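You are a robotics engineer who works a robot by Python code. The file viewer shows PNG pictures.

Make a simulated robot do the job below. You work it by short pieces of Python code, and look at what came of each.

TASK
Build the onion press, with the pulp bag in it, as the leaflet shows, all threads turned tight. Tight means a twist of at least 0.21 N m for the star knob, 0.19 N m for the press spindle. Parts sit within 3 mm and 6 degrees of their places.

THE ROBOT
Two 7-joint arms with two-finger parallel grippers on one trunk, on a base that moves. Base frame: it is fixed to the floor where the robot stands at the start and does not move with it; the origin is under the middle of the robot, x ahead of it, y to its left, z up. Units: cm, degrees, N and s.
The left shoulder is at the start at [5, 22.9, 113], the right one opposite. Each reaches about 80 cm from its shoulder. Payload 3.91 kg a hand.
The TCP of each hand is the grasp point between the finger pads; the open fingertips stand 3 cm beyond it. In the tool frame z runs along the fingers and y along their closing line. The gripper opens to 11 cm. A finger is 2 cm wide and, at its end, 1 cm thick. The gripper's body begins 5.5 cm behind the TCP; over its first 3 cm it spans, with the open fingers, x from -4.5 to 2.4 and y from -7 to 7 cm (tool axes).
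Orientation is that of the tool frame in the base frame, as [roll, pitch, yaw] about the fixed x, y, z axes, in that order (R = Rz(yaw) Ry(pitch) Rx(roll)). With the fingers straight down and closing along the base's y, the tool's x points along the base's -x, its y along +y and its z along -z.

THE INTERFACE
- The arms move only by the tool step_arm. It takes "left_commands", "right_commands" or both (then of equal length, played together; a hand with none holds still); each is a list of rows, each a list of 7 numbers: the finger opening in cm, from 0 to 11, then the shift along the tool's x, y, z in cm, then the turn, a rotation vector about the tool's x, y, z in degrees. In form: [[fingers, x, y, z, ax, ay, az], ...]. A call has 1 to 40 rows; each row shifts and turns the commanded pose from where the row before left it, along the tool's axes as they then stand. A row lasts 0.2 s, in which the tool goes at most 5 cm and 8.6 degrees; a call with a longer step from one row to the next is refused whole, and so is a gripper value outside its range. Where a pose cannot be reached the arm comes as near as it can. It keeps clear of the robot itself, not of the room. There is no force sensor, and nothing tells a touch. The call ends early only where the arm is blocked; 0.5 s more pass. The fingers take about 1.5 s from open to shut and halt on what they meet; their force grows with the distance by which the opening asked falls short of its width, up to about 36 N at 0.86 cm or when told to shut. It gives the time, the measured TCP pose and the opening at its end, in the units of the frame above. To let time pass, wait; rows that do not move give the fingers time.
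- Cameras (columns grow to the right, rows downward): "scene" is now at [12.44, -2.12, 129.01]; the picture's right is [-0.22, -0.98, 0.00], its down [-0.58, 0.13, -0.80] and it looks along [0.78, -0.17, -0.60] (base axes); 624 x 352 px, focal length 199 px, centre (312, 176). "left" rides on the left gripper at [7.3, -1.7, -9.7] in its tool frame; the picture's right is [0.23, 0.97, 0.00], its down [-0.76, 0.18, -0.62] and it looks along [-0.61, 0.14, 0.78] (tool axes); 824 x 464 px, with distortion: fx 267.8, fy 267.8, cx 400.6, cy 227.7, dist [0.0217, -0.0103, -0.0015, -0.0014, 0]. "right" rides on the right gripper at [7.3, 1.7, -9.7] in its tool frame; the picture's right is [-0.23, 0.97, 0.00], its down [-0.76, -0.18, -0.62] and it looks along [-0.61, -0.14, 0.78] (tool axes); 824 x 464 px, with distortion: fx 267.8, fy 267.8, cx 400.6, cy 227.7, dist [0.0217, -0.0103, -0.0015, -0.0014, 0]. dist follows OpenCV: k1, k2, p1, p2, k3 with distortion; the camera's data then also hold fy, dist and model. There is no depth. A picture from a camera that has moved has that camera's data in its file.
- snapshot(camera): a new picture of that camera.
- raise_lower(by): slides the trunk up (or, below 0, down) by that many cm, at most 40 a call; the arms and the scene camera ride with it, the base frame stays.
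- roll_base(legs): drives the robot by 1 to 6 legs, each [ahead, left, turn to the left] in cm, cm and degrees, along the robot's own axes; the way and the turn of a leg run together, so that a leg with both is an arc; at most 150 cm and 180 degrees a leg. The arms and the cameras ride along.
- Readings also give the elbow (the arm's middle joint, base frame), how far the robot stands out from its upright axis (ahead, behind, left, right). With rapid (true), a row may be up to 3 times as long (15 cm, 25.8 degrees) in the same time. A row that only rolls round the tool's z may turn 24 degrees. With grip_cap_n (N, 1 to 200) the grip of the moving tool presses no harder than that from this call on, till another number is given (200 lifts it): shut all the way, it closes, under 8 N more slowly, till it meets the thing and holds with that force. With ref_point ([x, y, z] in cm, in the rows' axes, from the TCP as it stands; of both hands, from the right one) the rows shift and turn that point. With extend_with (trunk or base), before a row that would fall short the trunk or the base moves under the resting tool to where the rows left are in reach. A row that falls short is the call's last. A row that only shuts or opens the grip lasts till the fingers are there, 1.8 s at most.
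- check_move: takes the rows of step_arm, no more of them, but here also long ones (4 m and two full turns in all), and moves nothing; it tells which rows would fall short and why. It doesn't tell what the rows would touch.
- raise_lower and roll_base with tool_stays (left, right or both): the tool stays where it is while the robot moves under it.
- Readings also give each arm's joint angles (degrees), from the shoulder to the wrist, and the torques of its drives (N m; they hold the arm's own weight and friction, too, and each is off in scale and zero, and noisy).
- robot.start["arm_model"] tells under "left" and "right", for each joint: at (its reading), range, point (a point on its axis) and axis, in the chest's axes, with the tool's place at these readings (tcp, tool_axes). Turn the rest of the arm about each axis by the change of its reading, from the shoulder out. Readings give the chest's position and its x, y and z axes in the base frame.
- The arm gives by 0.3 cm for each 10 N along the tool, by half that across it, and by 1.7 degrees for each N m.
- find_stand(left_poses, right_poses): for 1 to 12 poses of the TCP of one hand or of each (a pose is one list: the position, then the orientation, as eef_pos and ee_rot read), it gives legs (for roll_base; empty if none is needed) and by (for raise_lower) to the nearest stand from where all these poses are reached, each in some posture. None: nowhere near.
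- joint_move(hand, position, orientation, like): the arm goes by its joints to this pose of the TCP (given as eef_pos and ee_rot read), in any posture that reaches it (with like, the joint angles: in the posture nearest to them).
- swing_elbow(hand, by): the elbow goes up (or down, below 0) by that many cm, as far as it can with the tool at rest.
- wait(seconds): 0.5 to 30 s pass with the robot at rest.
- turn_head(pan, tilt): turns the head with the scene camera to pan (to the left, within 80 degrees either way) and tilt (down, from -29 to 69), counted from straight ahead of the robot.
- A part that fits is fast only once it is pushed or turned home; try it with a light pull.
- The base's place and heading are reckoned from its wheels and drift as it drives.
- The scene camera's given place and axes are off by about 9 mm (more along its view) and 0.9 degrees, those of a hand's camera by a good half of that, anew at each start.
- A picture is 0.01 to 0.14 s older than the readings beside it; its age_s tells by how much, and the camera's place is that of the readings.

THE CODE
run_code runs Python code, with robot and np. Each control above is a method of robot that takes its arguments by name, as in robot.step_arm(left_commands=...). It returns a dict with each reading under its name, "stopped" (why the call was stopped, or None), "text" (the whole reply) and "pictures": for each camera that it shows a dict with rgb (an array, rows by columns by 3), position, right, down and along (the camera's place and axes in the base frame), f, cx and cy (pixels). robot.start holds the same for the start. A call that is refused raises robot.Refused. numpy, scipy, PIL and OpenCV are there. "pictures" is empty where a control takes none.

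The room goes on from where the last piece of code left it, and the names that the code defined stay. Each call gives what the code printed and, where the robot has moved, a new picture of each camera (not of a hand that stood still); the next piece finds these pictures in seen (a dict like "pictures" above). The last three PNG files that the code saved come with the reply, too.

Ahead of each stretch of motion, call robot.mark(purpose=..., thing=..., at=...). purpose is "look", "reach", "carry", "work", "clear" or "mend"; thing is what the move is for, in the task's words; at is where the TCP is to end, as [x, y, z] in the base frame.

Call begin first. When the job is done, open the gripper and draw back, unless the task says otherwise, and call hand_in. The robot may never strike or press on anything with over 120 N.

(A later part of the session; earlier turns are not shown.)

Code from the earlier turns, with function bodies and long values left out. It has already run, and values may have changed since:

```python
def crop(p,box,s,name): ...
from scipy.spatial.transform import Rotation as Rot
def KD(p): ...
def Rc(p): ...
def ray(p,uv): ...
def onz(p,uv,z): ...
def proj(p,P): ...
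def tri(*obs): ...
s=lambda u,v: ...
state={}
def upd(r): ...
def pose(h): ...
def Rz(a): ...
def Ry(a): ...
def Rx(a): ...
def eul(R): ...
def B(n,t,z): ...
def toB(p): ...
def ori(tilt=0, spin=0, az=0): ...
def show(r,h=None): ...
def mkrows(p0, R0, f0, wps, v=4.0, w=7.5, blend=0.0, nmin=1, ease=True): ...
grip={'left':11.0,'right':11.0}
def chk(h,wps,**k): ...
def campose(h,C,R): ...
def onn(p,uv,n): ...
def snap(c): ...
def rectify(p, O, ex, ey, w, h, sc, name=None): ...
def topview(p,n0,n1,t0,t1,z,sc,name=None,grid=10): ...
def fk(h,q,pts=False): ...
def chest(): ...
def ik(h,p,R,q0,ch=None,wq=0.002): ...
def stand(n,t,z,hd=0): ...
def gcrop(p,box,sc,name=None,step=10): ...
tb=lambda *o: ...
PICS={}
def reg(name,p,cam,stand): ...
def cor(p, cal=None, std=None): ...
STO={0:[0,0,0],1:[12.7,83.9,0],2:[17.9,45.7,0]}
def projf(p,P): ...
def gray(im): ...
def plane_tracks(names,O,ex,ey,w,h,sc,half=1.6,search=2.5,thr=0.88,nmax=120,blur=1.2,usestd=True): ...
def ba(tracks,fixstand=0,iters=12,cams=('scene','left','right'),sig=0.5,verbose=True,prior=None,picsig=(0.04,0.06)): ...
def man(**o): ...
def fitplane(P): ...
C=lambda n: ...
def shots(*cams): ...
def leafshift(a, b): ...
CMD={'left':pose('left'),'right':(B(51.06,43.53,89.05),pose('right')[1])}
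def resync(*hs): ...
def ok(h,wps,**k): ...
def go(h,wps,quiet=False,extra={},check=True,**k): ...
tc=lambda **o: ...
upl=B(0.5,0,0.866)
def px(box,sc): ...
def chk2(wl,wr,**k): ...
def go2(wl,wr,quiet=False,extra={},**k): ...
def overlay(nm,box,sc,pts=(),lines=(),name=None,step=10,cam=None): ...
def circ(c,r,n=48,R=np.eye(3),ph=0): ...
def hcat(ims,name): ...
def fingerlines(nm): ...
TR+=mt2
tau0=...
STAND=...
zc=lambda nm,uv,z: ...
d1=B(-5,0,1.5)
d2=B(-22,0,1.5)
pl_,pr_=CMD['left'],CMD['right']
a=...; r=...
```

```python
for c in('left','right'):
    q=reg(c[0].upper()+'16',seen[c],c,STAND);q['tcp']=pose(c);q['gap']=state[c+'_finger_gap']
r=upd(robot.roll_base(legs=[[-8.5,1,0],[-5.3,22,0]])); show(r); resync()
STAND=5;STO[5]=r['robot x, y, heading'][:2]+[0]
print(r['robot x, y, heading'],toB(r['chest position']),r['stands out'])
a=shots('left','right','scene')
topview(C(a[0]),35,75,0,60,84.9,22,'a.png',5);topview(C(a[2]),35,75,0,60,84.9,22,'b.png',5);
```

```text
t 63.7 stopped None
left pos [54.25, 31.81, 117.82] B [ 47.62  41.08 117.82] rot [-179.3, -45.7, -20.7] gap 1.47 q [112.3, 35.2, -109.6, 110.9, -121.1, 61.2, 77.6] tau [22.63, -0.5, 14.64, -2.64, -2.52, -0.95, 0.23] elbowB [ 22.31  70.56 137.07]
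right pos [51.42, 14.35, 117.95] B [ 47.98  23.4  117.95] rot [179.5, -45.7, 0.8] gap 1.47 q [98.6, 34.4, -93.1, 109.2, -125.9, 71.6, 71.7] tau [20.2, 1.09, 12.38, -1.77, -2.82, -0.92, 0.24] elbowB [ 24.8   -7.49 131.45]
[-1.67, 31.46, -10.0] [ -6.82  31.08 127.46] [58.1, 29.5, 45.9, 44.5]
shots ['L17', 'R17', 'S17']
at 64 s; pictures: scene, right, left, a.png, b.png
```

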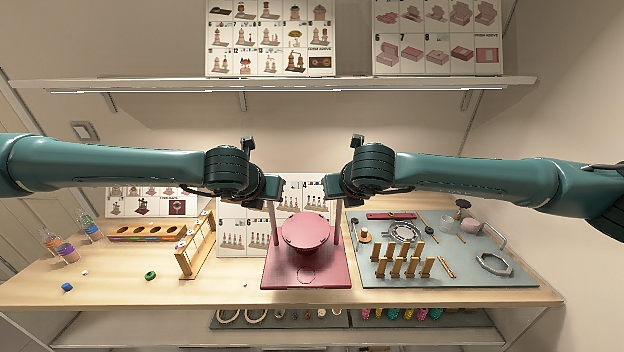

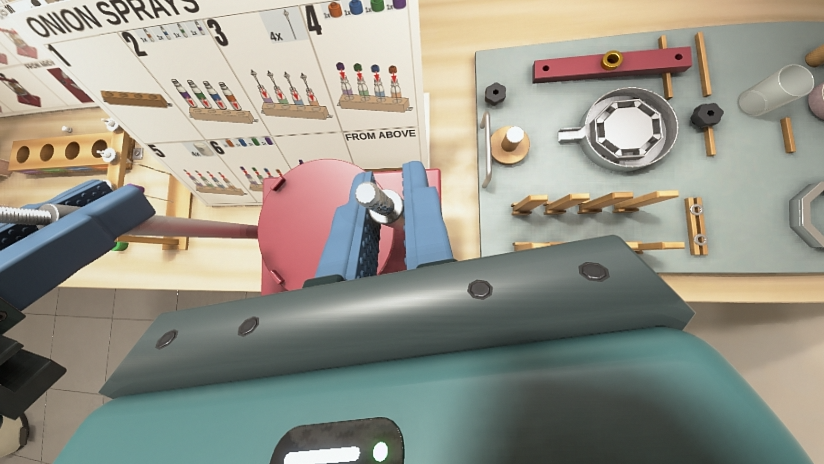

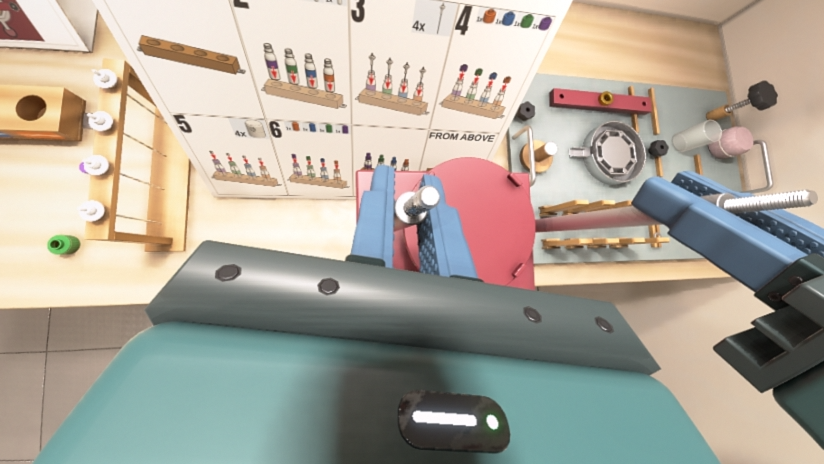

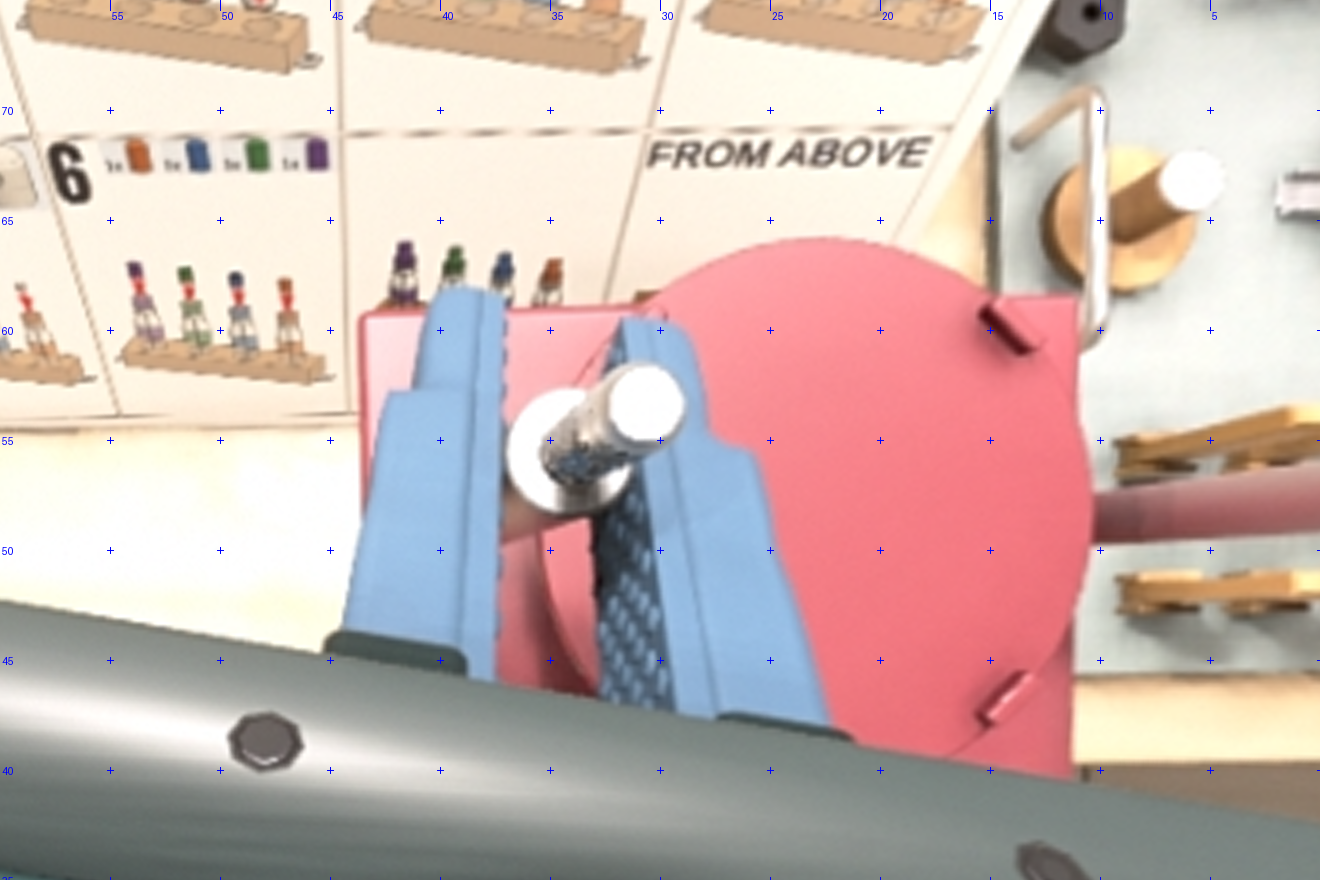

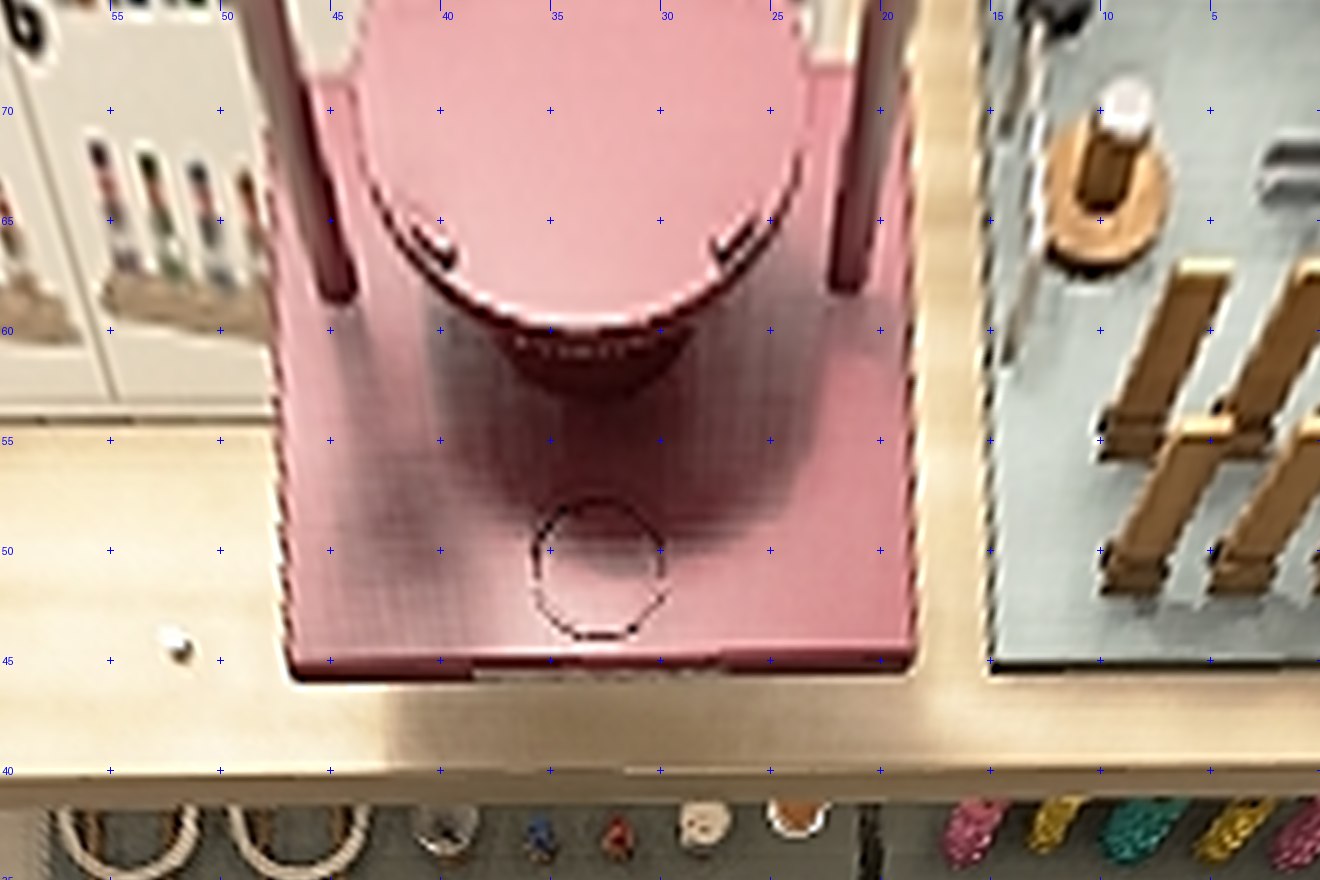

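```python
r=upd(robot.raise_lower(by=-10.5)); show(r); resync()
a=shots('left','right','scene')
topview(C(a[0]),35,75,0,60,84.9,20,'a.png',5);topview(C(a[1]),35,75,0,60,84.9,20,'b.png',5)
gcrop(PICS[a[2]],(230,170,400,320),8,'c.png');
```

```text
t 65.6 stopped None
left pos [54.22, 31.66, 107.37] B [ 47.61  40.93 107.37] rot [-179.3, -46.0, -20.7] gap 1.47 q [112.6, 35.1, -110.0, 111.0, -121.3, 60.9, 78.0] tau [22.22, 0.93, 13.92, -2.78, -2.49, -0.77, 0.21] elbowB [ 22.28  70.56 126.66]
right pos [51.31, 14.26, 107.58] B [ 47.89  23.29 107.58] rot [179.3, -45.9, 0.8] gap 1.47 q [98.8, 34.4, -93.3, 109.3, -126.1, 71.6, 71.9] tau [19.66, 0.86, 11.97, -1.22, -2.54, -1.06, 0.24] elbowB [ 24.78  -7.54 121.14]
shots ['L18', 'R18', 'S18']
at 66 s; pictures: scene, right, left, a.png, b.png, c.png
```

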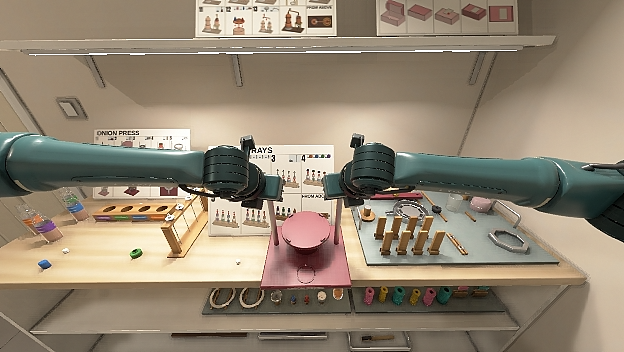

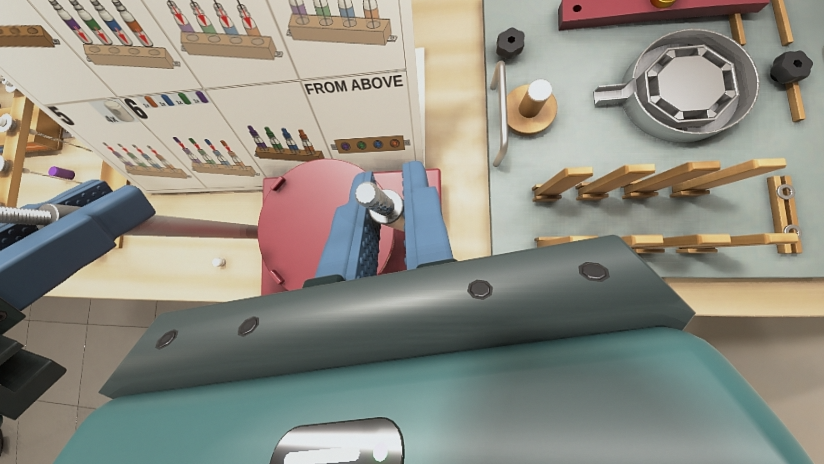

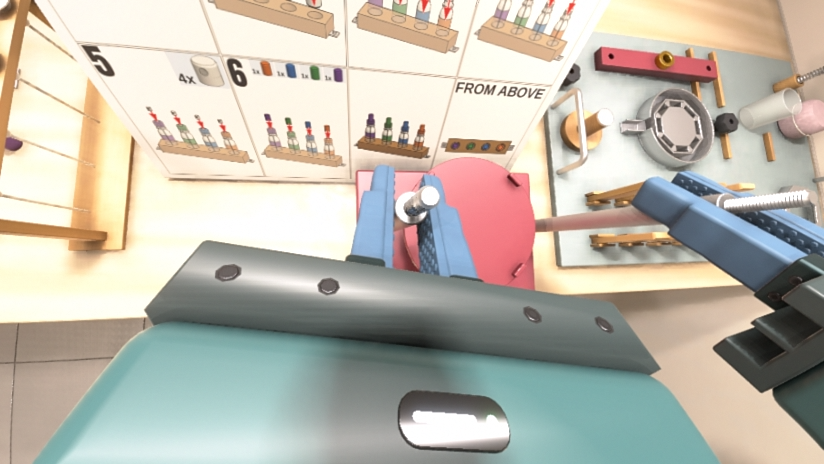

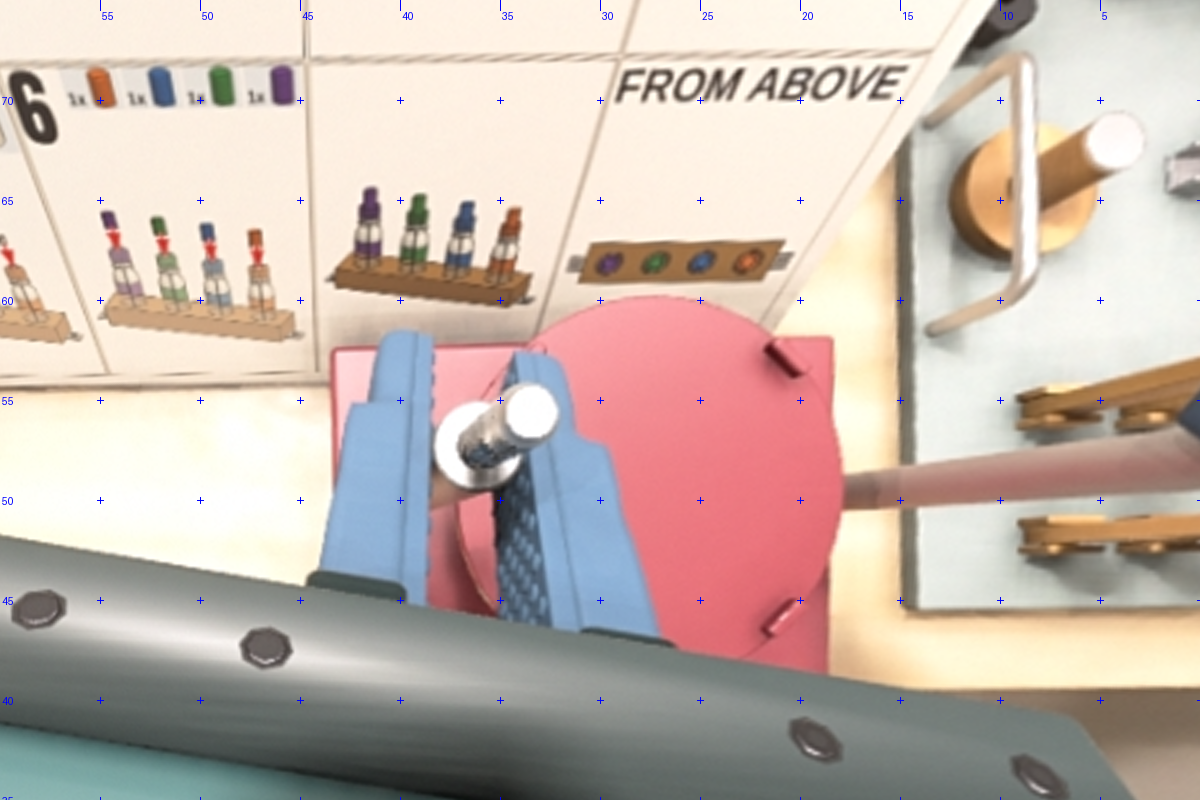

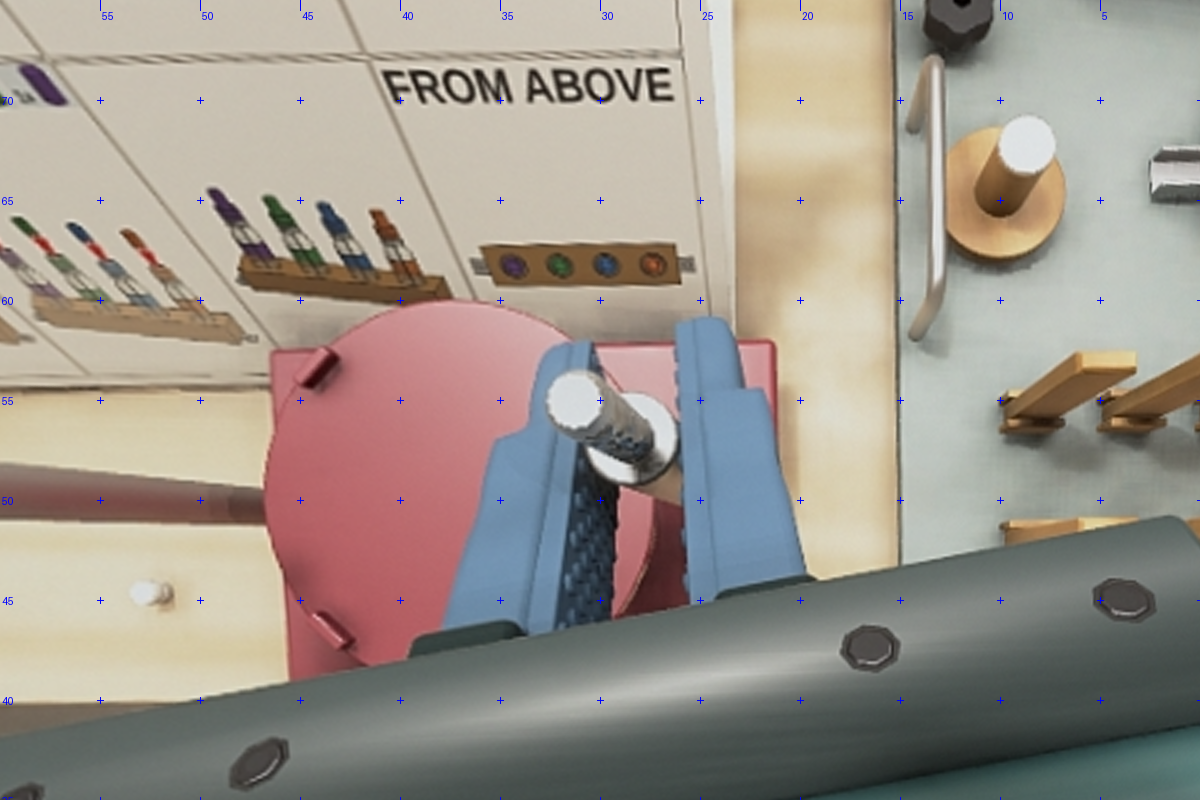

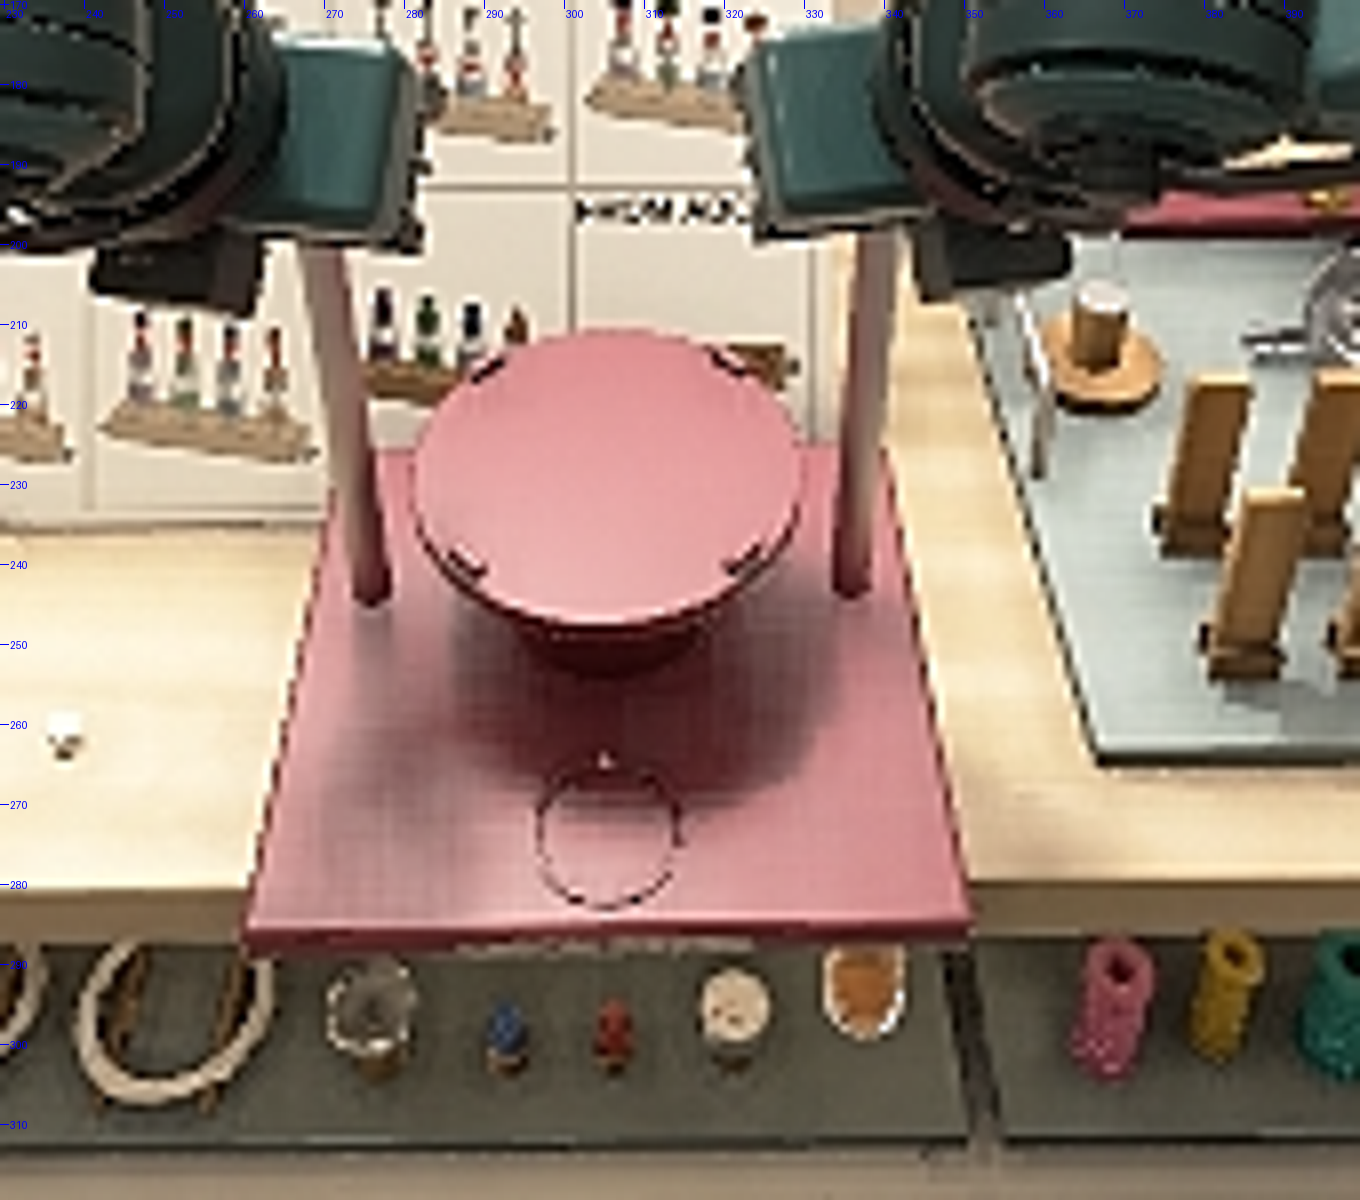

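```python
def uvof(nm,n,t,z): return tuple(projf(C(nm),B(n,t,z))[0])
print('BL',tc(L18=uvof('L18',57.65,43.4,84.9),R18=uvof('R18',57.45,46.45,84.9)))
print('BR',tc(L18=uvof('L18',58.15,18.4,84.9),R18=uvof('R18',58.0,21.25,84.9),S18=(340,225.3)))
print('front',zc('S18',(260.3,284.8),88.1),zc('S18',(350.3,283.3),88.2))
tr8=plane_tracks(['L18','R18','L17','R17','S18'],B(62.6,44,96.37),B(0,-1,0),upl,41,28,14,half=1.4,blur=2.0,search=1.0,thr=0.92)
X=np.array([toB(tri(*[(C(n),uv) for n,uv in ob.items()])[0]) for _,ob in tr8 if 'L18' in ob and 'R18' in ob])
c0,nr,sd=fitplane(X);print(len(X),c0,nr,sd)
for t in(21,43): print(t,[c0[0]-(nr[1]*(t-c0[1])+nr[2]*(z-c0[2]))/nr[0] for z in(85.2,86.1)])
```

```text
BL (array([56.16, 43.39, 89.06]), [0.08, 0.08])
BR (array([56.72, 21.22, 88.72]), [0.1, 0.04, 0.07])
front [36.66 42.87 88.1 ] [36.99 21.04 88.2 ]
48 [60.31 45.76 93.72] [ 0.87  0.01 -0.5 ] 0.021209525121045958
21 [np.float64(55.78736944492183), np.float64(56.302791671653495)]
43 [np.float64(55.471746101166254), np.float64(55.987168327897926)]
at 66 s; pictures: none, as the robot has not moved
```

```python
def rotB(axis,a): 
    return Rot.from_rotvec(B(*axis)*np.radians(a)).as_matrix()
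Q=rotB((0,1,0),3.0)
print(toB(Q@B(0,0,-20)))
d=B(-0.35,0,-1.2)
r=go2([(CMD['left'][0]+d,Q@CMD['left'][1],0)],[(CMD['right'][0]+d,Q@CMD['right'][1],0)],v=0.4,w=1)
a=shots('left','right','scene')
hcat([gcrop(PICS[a[0]],(345,155,385,195),10),gcrop(PICS[a[0]],(505,155,545,195),10),gcrop(PICS[a[1]],(245,160,285,200),10),gcrop(PICS[a[1]],(420,150,460,190),10)],'a.png')
hcat([gcrop(PICS['L18'],(345,155,385,195),10),gcrop(PICS['L18'],(505,155,545,195),10),gcrop(PICS['R18'],(245,160,285,200),10),gcrop(PICS['R18'],(420,150,460,190),10)],'b.png')
```

```text
[ -1.05   0.   -19.97]
t 67.6 stopped None
left pos [53.9, 31.81, 106.09] B [ 47.27  41.02 106.09] rot [-180.0, -42.7, -20.4] gap 1.47 q [111.5, 35.0, -110.0, 110.2, -118.4, 60.7, 76.2] tau [23.01, 1.67, 13.93, -3.68, -2.36, -0.39, 0.24] elbowB [ 22.56  70.   126.25]
right pos [50.93, 14.25, 106.14] B [ 47.52  23.21 106.14] rot [-179.8, -42.4, 0.3] gap 1.47 q [97.8, 34.2, -93.2, 108.4, -123.2, 71.7, 70.7] tau [20.41, 0.94, 12.19, -1.25, -2.37, -0.64, 0.13] elbowB [ 24.94  -7.45 120.51]
  err B [ 0.01  0.09 -0.08] [-0.11 -0.35  0.16]
  err B [-0.02 -0.08 -0.24] [ 0.14 -0.55 -0.04]
shots ['L19', 'R19', 'S19']
at 68 s; pictures: scene, right, left, a.png, b.png
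```

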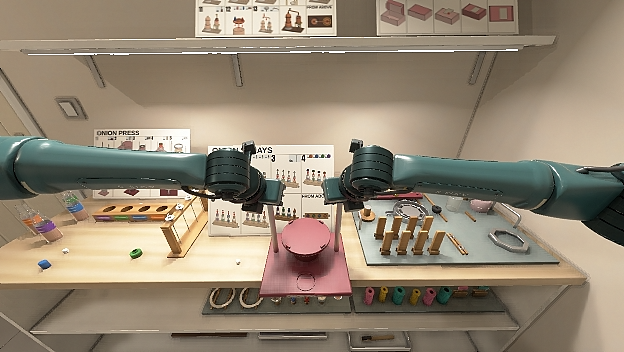

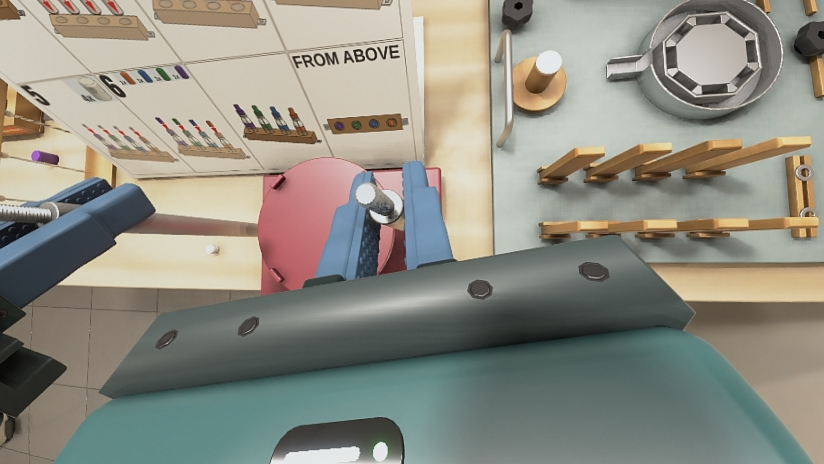

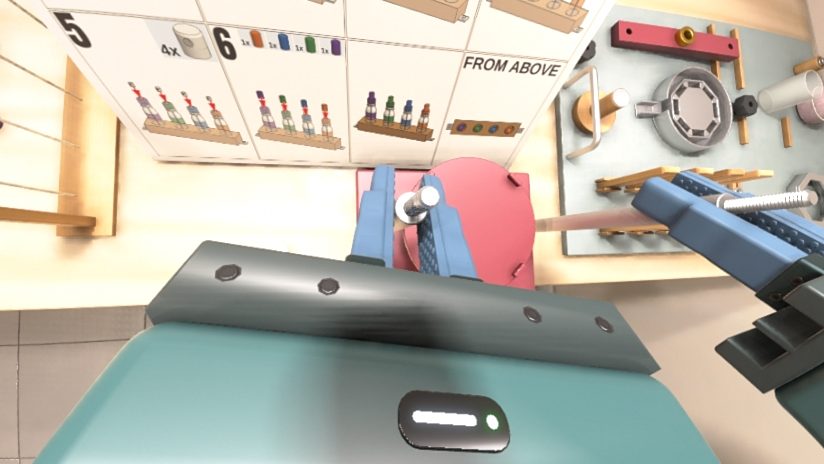

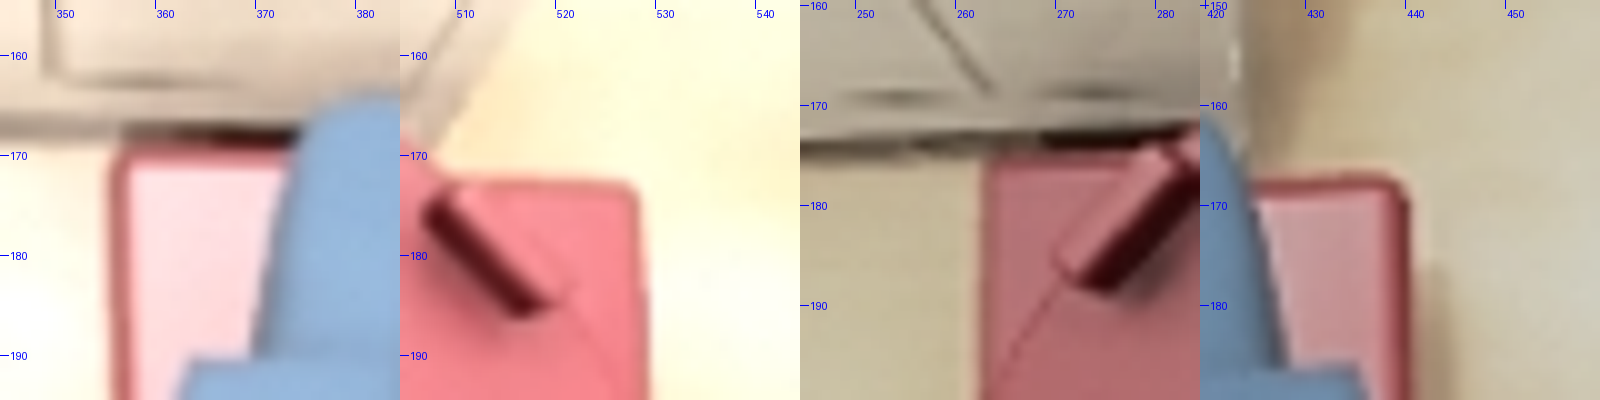

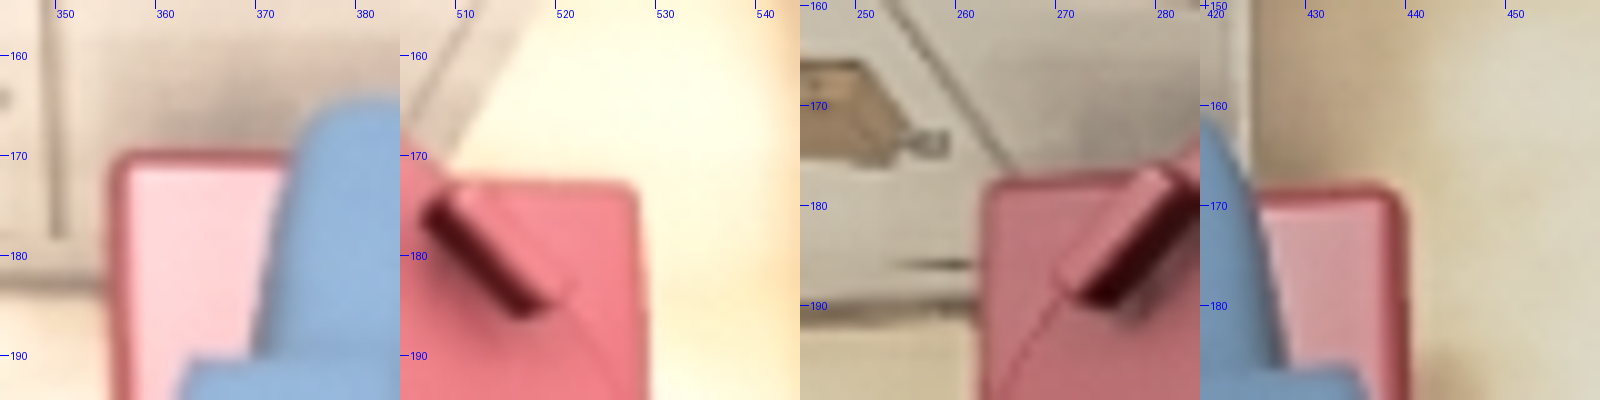

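```python
print('BL',tc(L19=(355.3,168.3),R19=(262.3,174.5)),'BR',tc(L19=(528.5,172.3),R19=(440.3,166)))
d=B(0.3,0,-1.25)
r=go2([(CMD['left'][0]+d,CMD['left'][1],0)],[(CMD['right'][0]+d,CMD['right'][1],0)],v=0.3,w=1)
a=shots('left','right','scene')
hcat([gcrop(PICS[a[0]],(345,155,385,195),10),gcrop(PICS[a[0]],(505,155,545,195),10),gcrop(PICS[a[1]],(245,160,285,200),10),gcrop(PICS[a[1]],(420,150,460,190),10)],'a.png')
```

```text
BL (array([54.89, 43.62, 87.08]), [0.01, 0.01]) BR (array([55.27, 21.15, 86.85]), [0.01, 0.01])
t 68.8 stopped None
left pos [54.14, 31.98, 105.34] B [ 47.48  41.23 105.34] rot [179.9, -43.1, -20.4] gap 1.47 q [110.4, 34.8, -110.3, 109.8, -120.0, 60.2, 76.8] tau [18.65, 1.29, 11.33, -2.9, -1.86, -0.56, 0.33] elbowB [ 22.73  70.13 125.59]
right pos [51.14, 14.45, 105.7] B [ 47.69  23.44 105.7 ] rot [-179.9, -42.9, 0.5] gap 1.47 q [96.7, 34.0, -93.6, 108.1, -124.7, 71.0, 71.0] tau [15.99, 1.12, 8.94, -2.02, -1.89, -0.54, 0.22] elbowB [ 24.84  -7.4  120.29]
  err B [-0.09  0.3   0.42] [-0.21  0.05  0.16]
  err B [-0.15  0.16  0.57] [ 0.18 -0.05 -0.19]
shots ['L20', 'R20', 'S20']
at 69 s; pictures: scene, right, left, a.png
```

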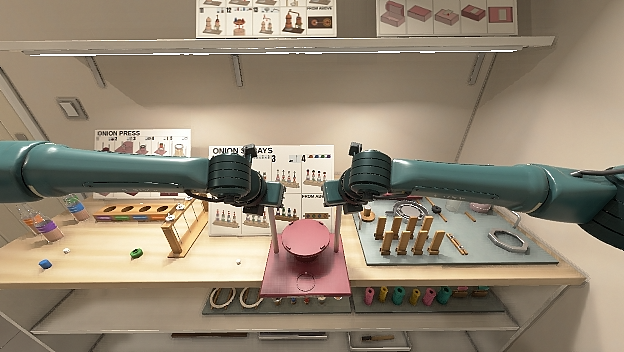

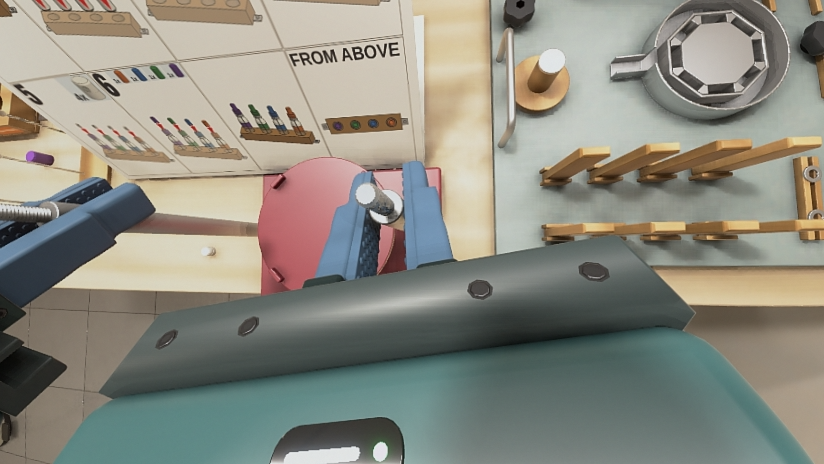

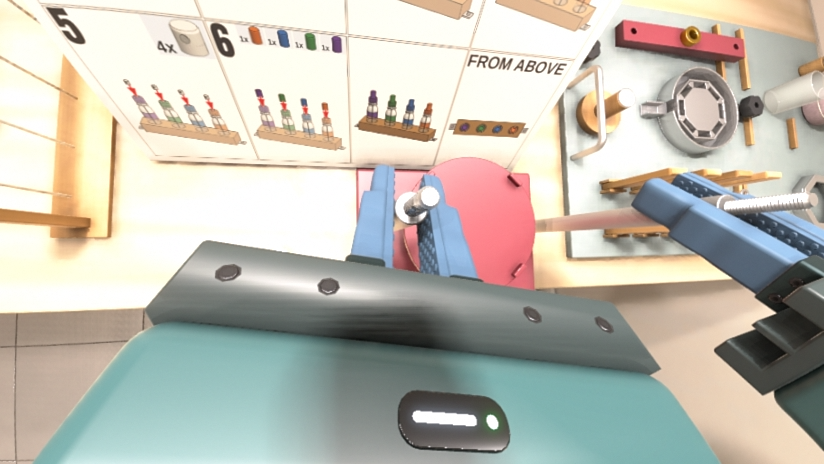

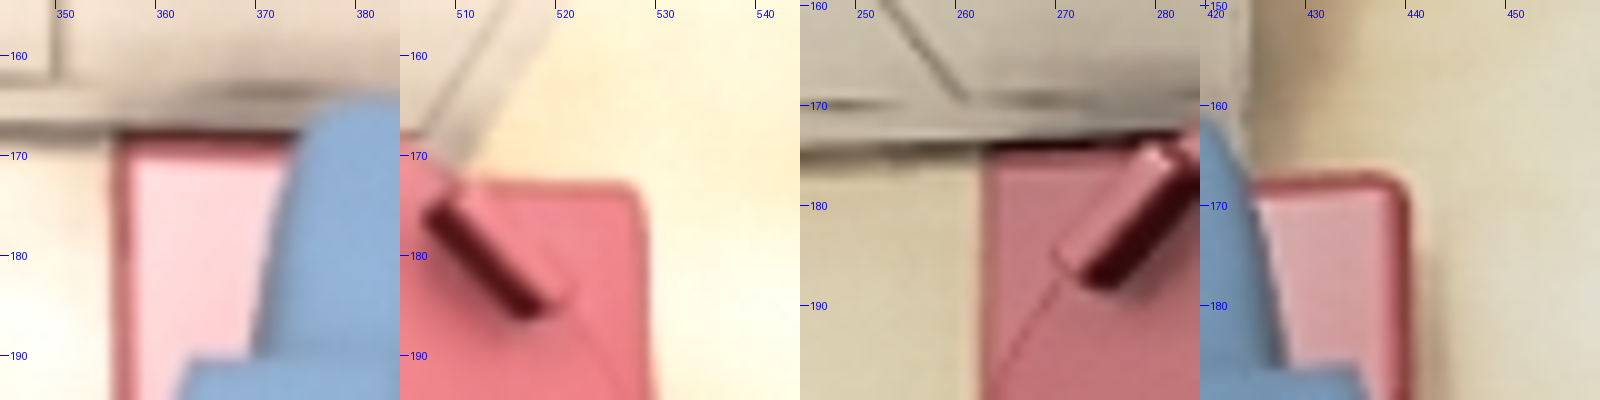

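```python
d=B(0,0,-0.42)
r=go2([(CMD['left'][0]+d,CMD['left'][1],0)],[(CMD['right'][0]+d,CMD['right'][1],0)],v=0.3,w=1)
robot.mark(purpose="clear",thing="press frame",at=list(B(42,22,112)))
r=upd(robot.step_arm(left_commands=[[4.5,0,0,0,0,0,0]],right_commands=[[4.5,0,0,0,0,0,0]]));grip.update(left=4.5,right=4.5)
show(r);resync()
a=shots('left','right','scene')
```

```text
t 69.4 stopped None
left pos [54.06, 31.9, 105.29] B [ 47.41  41.13 105.29] rot [-179.8, -43.4, -20.2] gap 1.47 q [110.1, 34.8, -110.3, 109.9, -120.6, 60.3, 77.1] tau [15.81, 0.52, 9.18, -2.07, -1.31, -0.44, 0.4] elbowB [ 22.58  70.11 125.46]
right pos [51.05, 14.37, 105.46] B [ 47.62  23.35 105.46] rot [180.0, -43.1, 0.5] gap 1.47 q [96.5, 34.0, -93.6, 108.2, -125.2, 71.0, 71.1] tau [13.19, 1.54, 6.9, -1.02, -1.17, -0.26, 0.34] elbowB [ 24.74  -7.5  119.91]
  err B [-0.15  0.21  0.79] [0.22 0.35 0.01]
  err B [-0.23  0.06  0.75] [ 0.08  0.15 -0.19]
t 71.1 stopped None
left pos [54.38, 31.78, 104.4] B [ 47.75  41.07 104.4 ] rot [-180.0, -43.0, -20.2] gap 4.48 q [109.0, 34.6, -110.7, 109.1, -121.3, 59.6, 77.2] tau [13.81, -0.79, 6.99, -0.51, -0.57, -0.16, -0.13] elbowB [ 23.14  70.23 125.16]
right pos [51.31, 14.26, 104.55] B [ 47.89  23.29 104.55] rot [-179.9, -42.7, 0.5] gap 4.47 q [95.6, 33.8, -94.1, 107.4, -125.9, 70.1, 71.1] tau [11.79, -0.4, 5.69, -0.23, -0.63, -0.29, -0.12] elbowB [ 24.79  -7.57 119.62]
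shots ['L21', 'R21', 'S21']
at 71 s; pictures: scene, right, left
```

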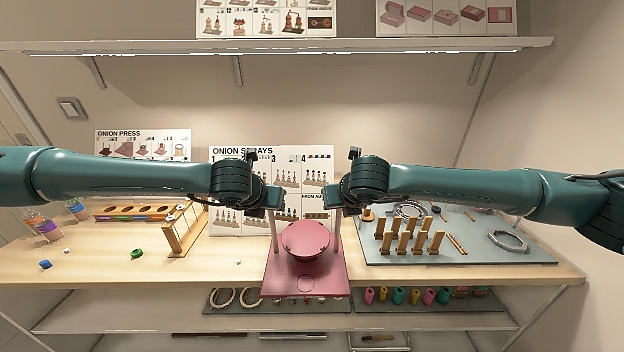

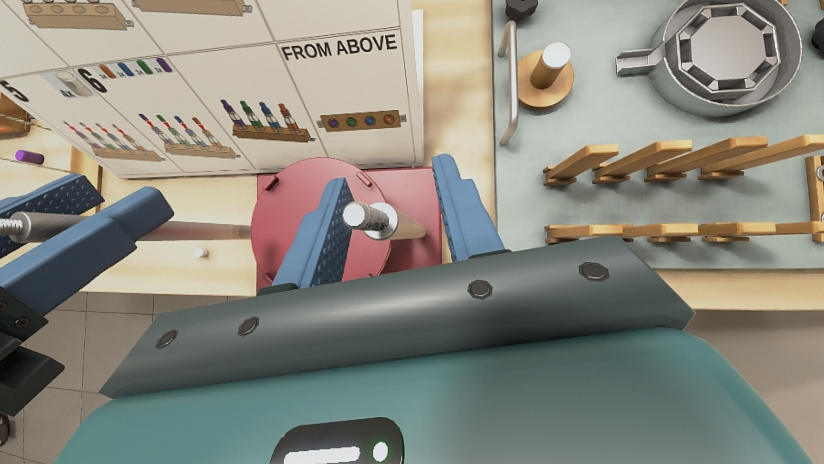

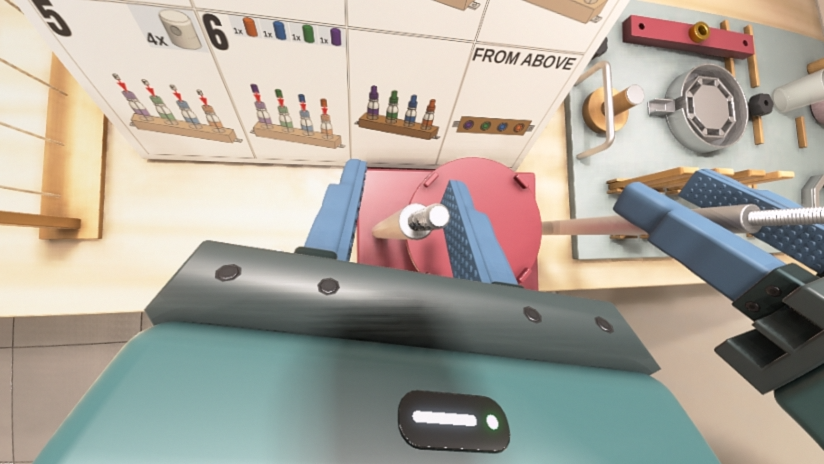

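```python
tr9=plane_tracks(['R21','L21','S21','R11','L11','S11'],B(62.6,44,96.37),B(0,-1,0),upl,41,28,14,half=1.4,blur=2.0,search=1.2,thr=0.92)
tr10=plane_tracks(['R21','R17','R16','L21','L17','L16','R11','S17','S15','S21'],B(62,-12,86.5),B(0,-1,0),B(1,0,0),60,44,14,half=1.2,blur=1.4,search=1.5,thr=0.93)
print(len(tr9),len(tr10))
o=ba(TR+tr8+tr9+tr10,fixstand=5,picsig=(0.06,0.1))
print({n:o['pic'][n] for n in('L17','R17','L18','R18','L21','R21','L12','R12','R8','R10','L11','R11')})
gcrop(PICS['R18'],(580,20,780,150),8,'a.png');gcrop(PICS['R21'],(600,0,820,130),7,'b.png');gcrop(PICS['L21'],(640,50,790,170),9,'c.png');
```

```text
79 135
scene [ 1.21 -0.06  0.7  -0.42 -0.1   0.46] sd [0.06 0.1  0.09 0.07 0.06 0.06]
left [-0.32  0.21 -0.52 -0.14  0.35  0.12] sd [0.05 0.08 0.1  0.08 0.05 0.06]
right [0.42 0.33 0.17 0.16 0.35 0.64] sd [0.05 0.07 0.1  0.07 0.05 0.07]
stand 0 [ 0.77 -0.01  0.88] [0.12 0.17 0.12]
stand 1 [-0.6   0.28  0.63] [0.16 0.18 0.12]
stand 2 [-0.1   0.27  0.46] [0.1  0.13 0.11]
stand 3 [-0.13  0.26  0.51] [0.09 0.11 0.11]
stand 4 [0.14 0.02 0.35] [0.13 0.23 0.18]
{'L0': (62, 0.15), 'L11': (73, 0.06), 'L12': (4, 0.76), 'L16': (21, 0.17), 'L17': (117, 0.08), 'L18': (51, 0.05), 'L21': (79, 0.05), 'L3': (30, 0.04), 'L4': (61, 0.04), 'L5': (129, 0.03), 'L6': (61, 0.07), 'L7': (91, 0.06), 'R0': (64, 0.18), 'R10': (12, 0.02), 'R11': (122, 0.07), 'R12': (4, 0.15), 'R16': (9, 0.17), 'R17': (110, 0.06), 'R18': (61, 0.05), 'R21': (75, 0.04), 'R3': (35, 0.28), 'R7': (134, 0.09), 'R8': (6, 0.04), 'S0': (61, 0.11), 'S1': (47, 0.07), 'S10': (36, 0.04), 'S11': (238, 0.05), 'S15': (11, 0.12), 'S17': (56, 0.09), 'S18': (26, 0.12), 'S2': (29, 0.07), 'S21': (83, 0.09), 'S3': (110, 0.08), 'S7': (327, 0.05)}
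{'L17': array([-0.01, -0.04,  0.07, -0.  , -0.04,  0.03]), 'R17': array([ 0.03,  0.02, -0.  ,  0.  ,  0.01,  0.07]), 'L18': array([-0.  ,  0.06, -0.06, -0.05, -0.08,  0.07]), 'R18': array([ 0.01, -0.01,  0.02, -0.01,  0.06, -0.03]), 'L21': array([-0.03,  0.02, -0.03,  0.02,  0.05, -0.03]), 'R21': array([ 0.01, -0.07, -0.01,  0.08, -0.01, -0.02]), 'L12': array([-0.03, -0.04,  0.01,  0.03, -0.03, -0.04]), 'R12': array([-0.04, -0.01,  0.02,  0.01, -0.01,  0.01]), 'R8': array([-0.01,  0.01,  0.02, -0.01, -0.01, -0.01]), 'R10': array([-0.  ,  0.  ,  0.  , -0.  , -0.01,  0.03]), 'L11': array([ 0.05,  0.02,  0.08, -0.08,  0.09,  0.01]), 'R11': array([ 0.02,  0.07, -0.  , -0.04, -0.03,  0.04])}
at 71 s; pictures: a.png, b.png, c.png
```

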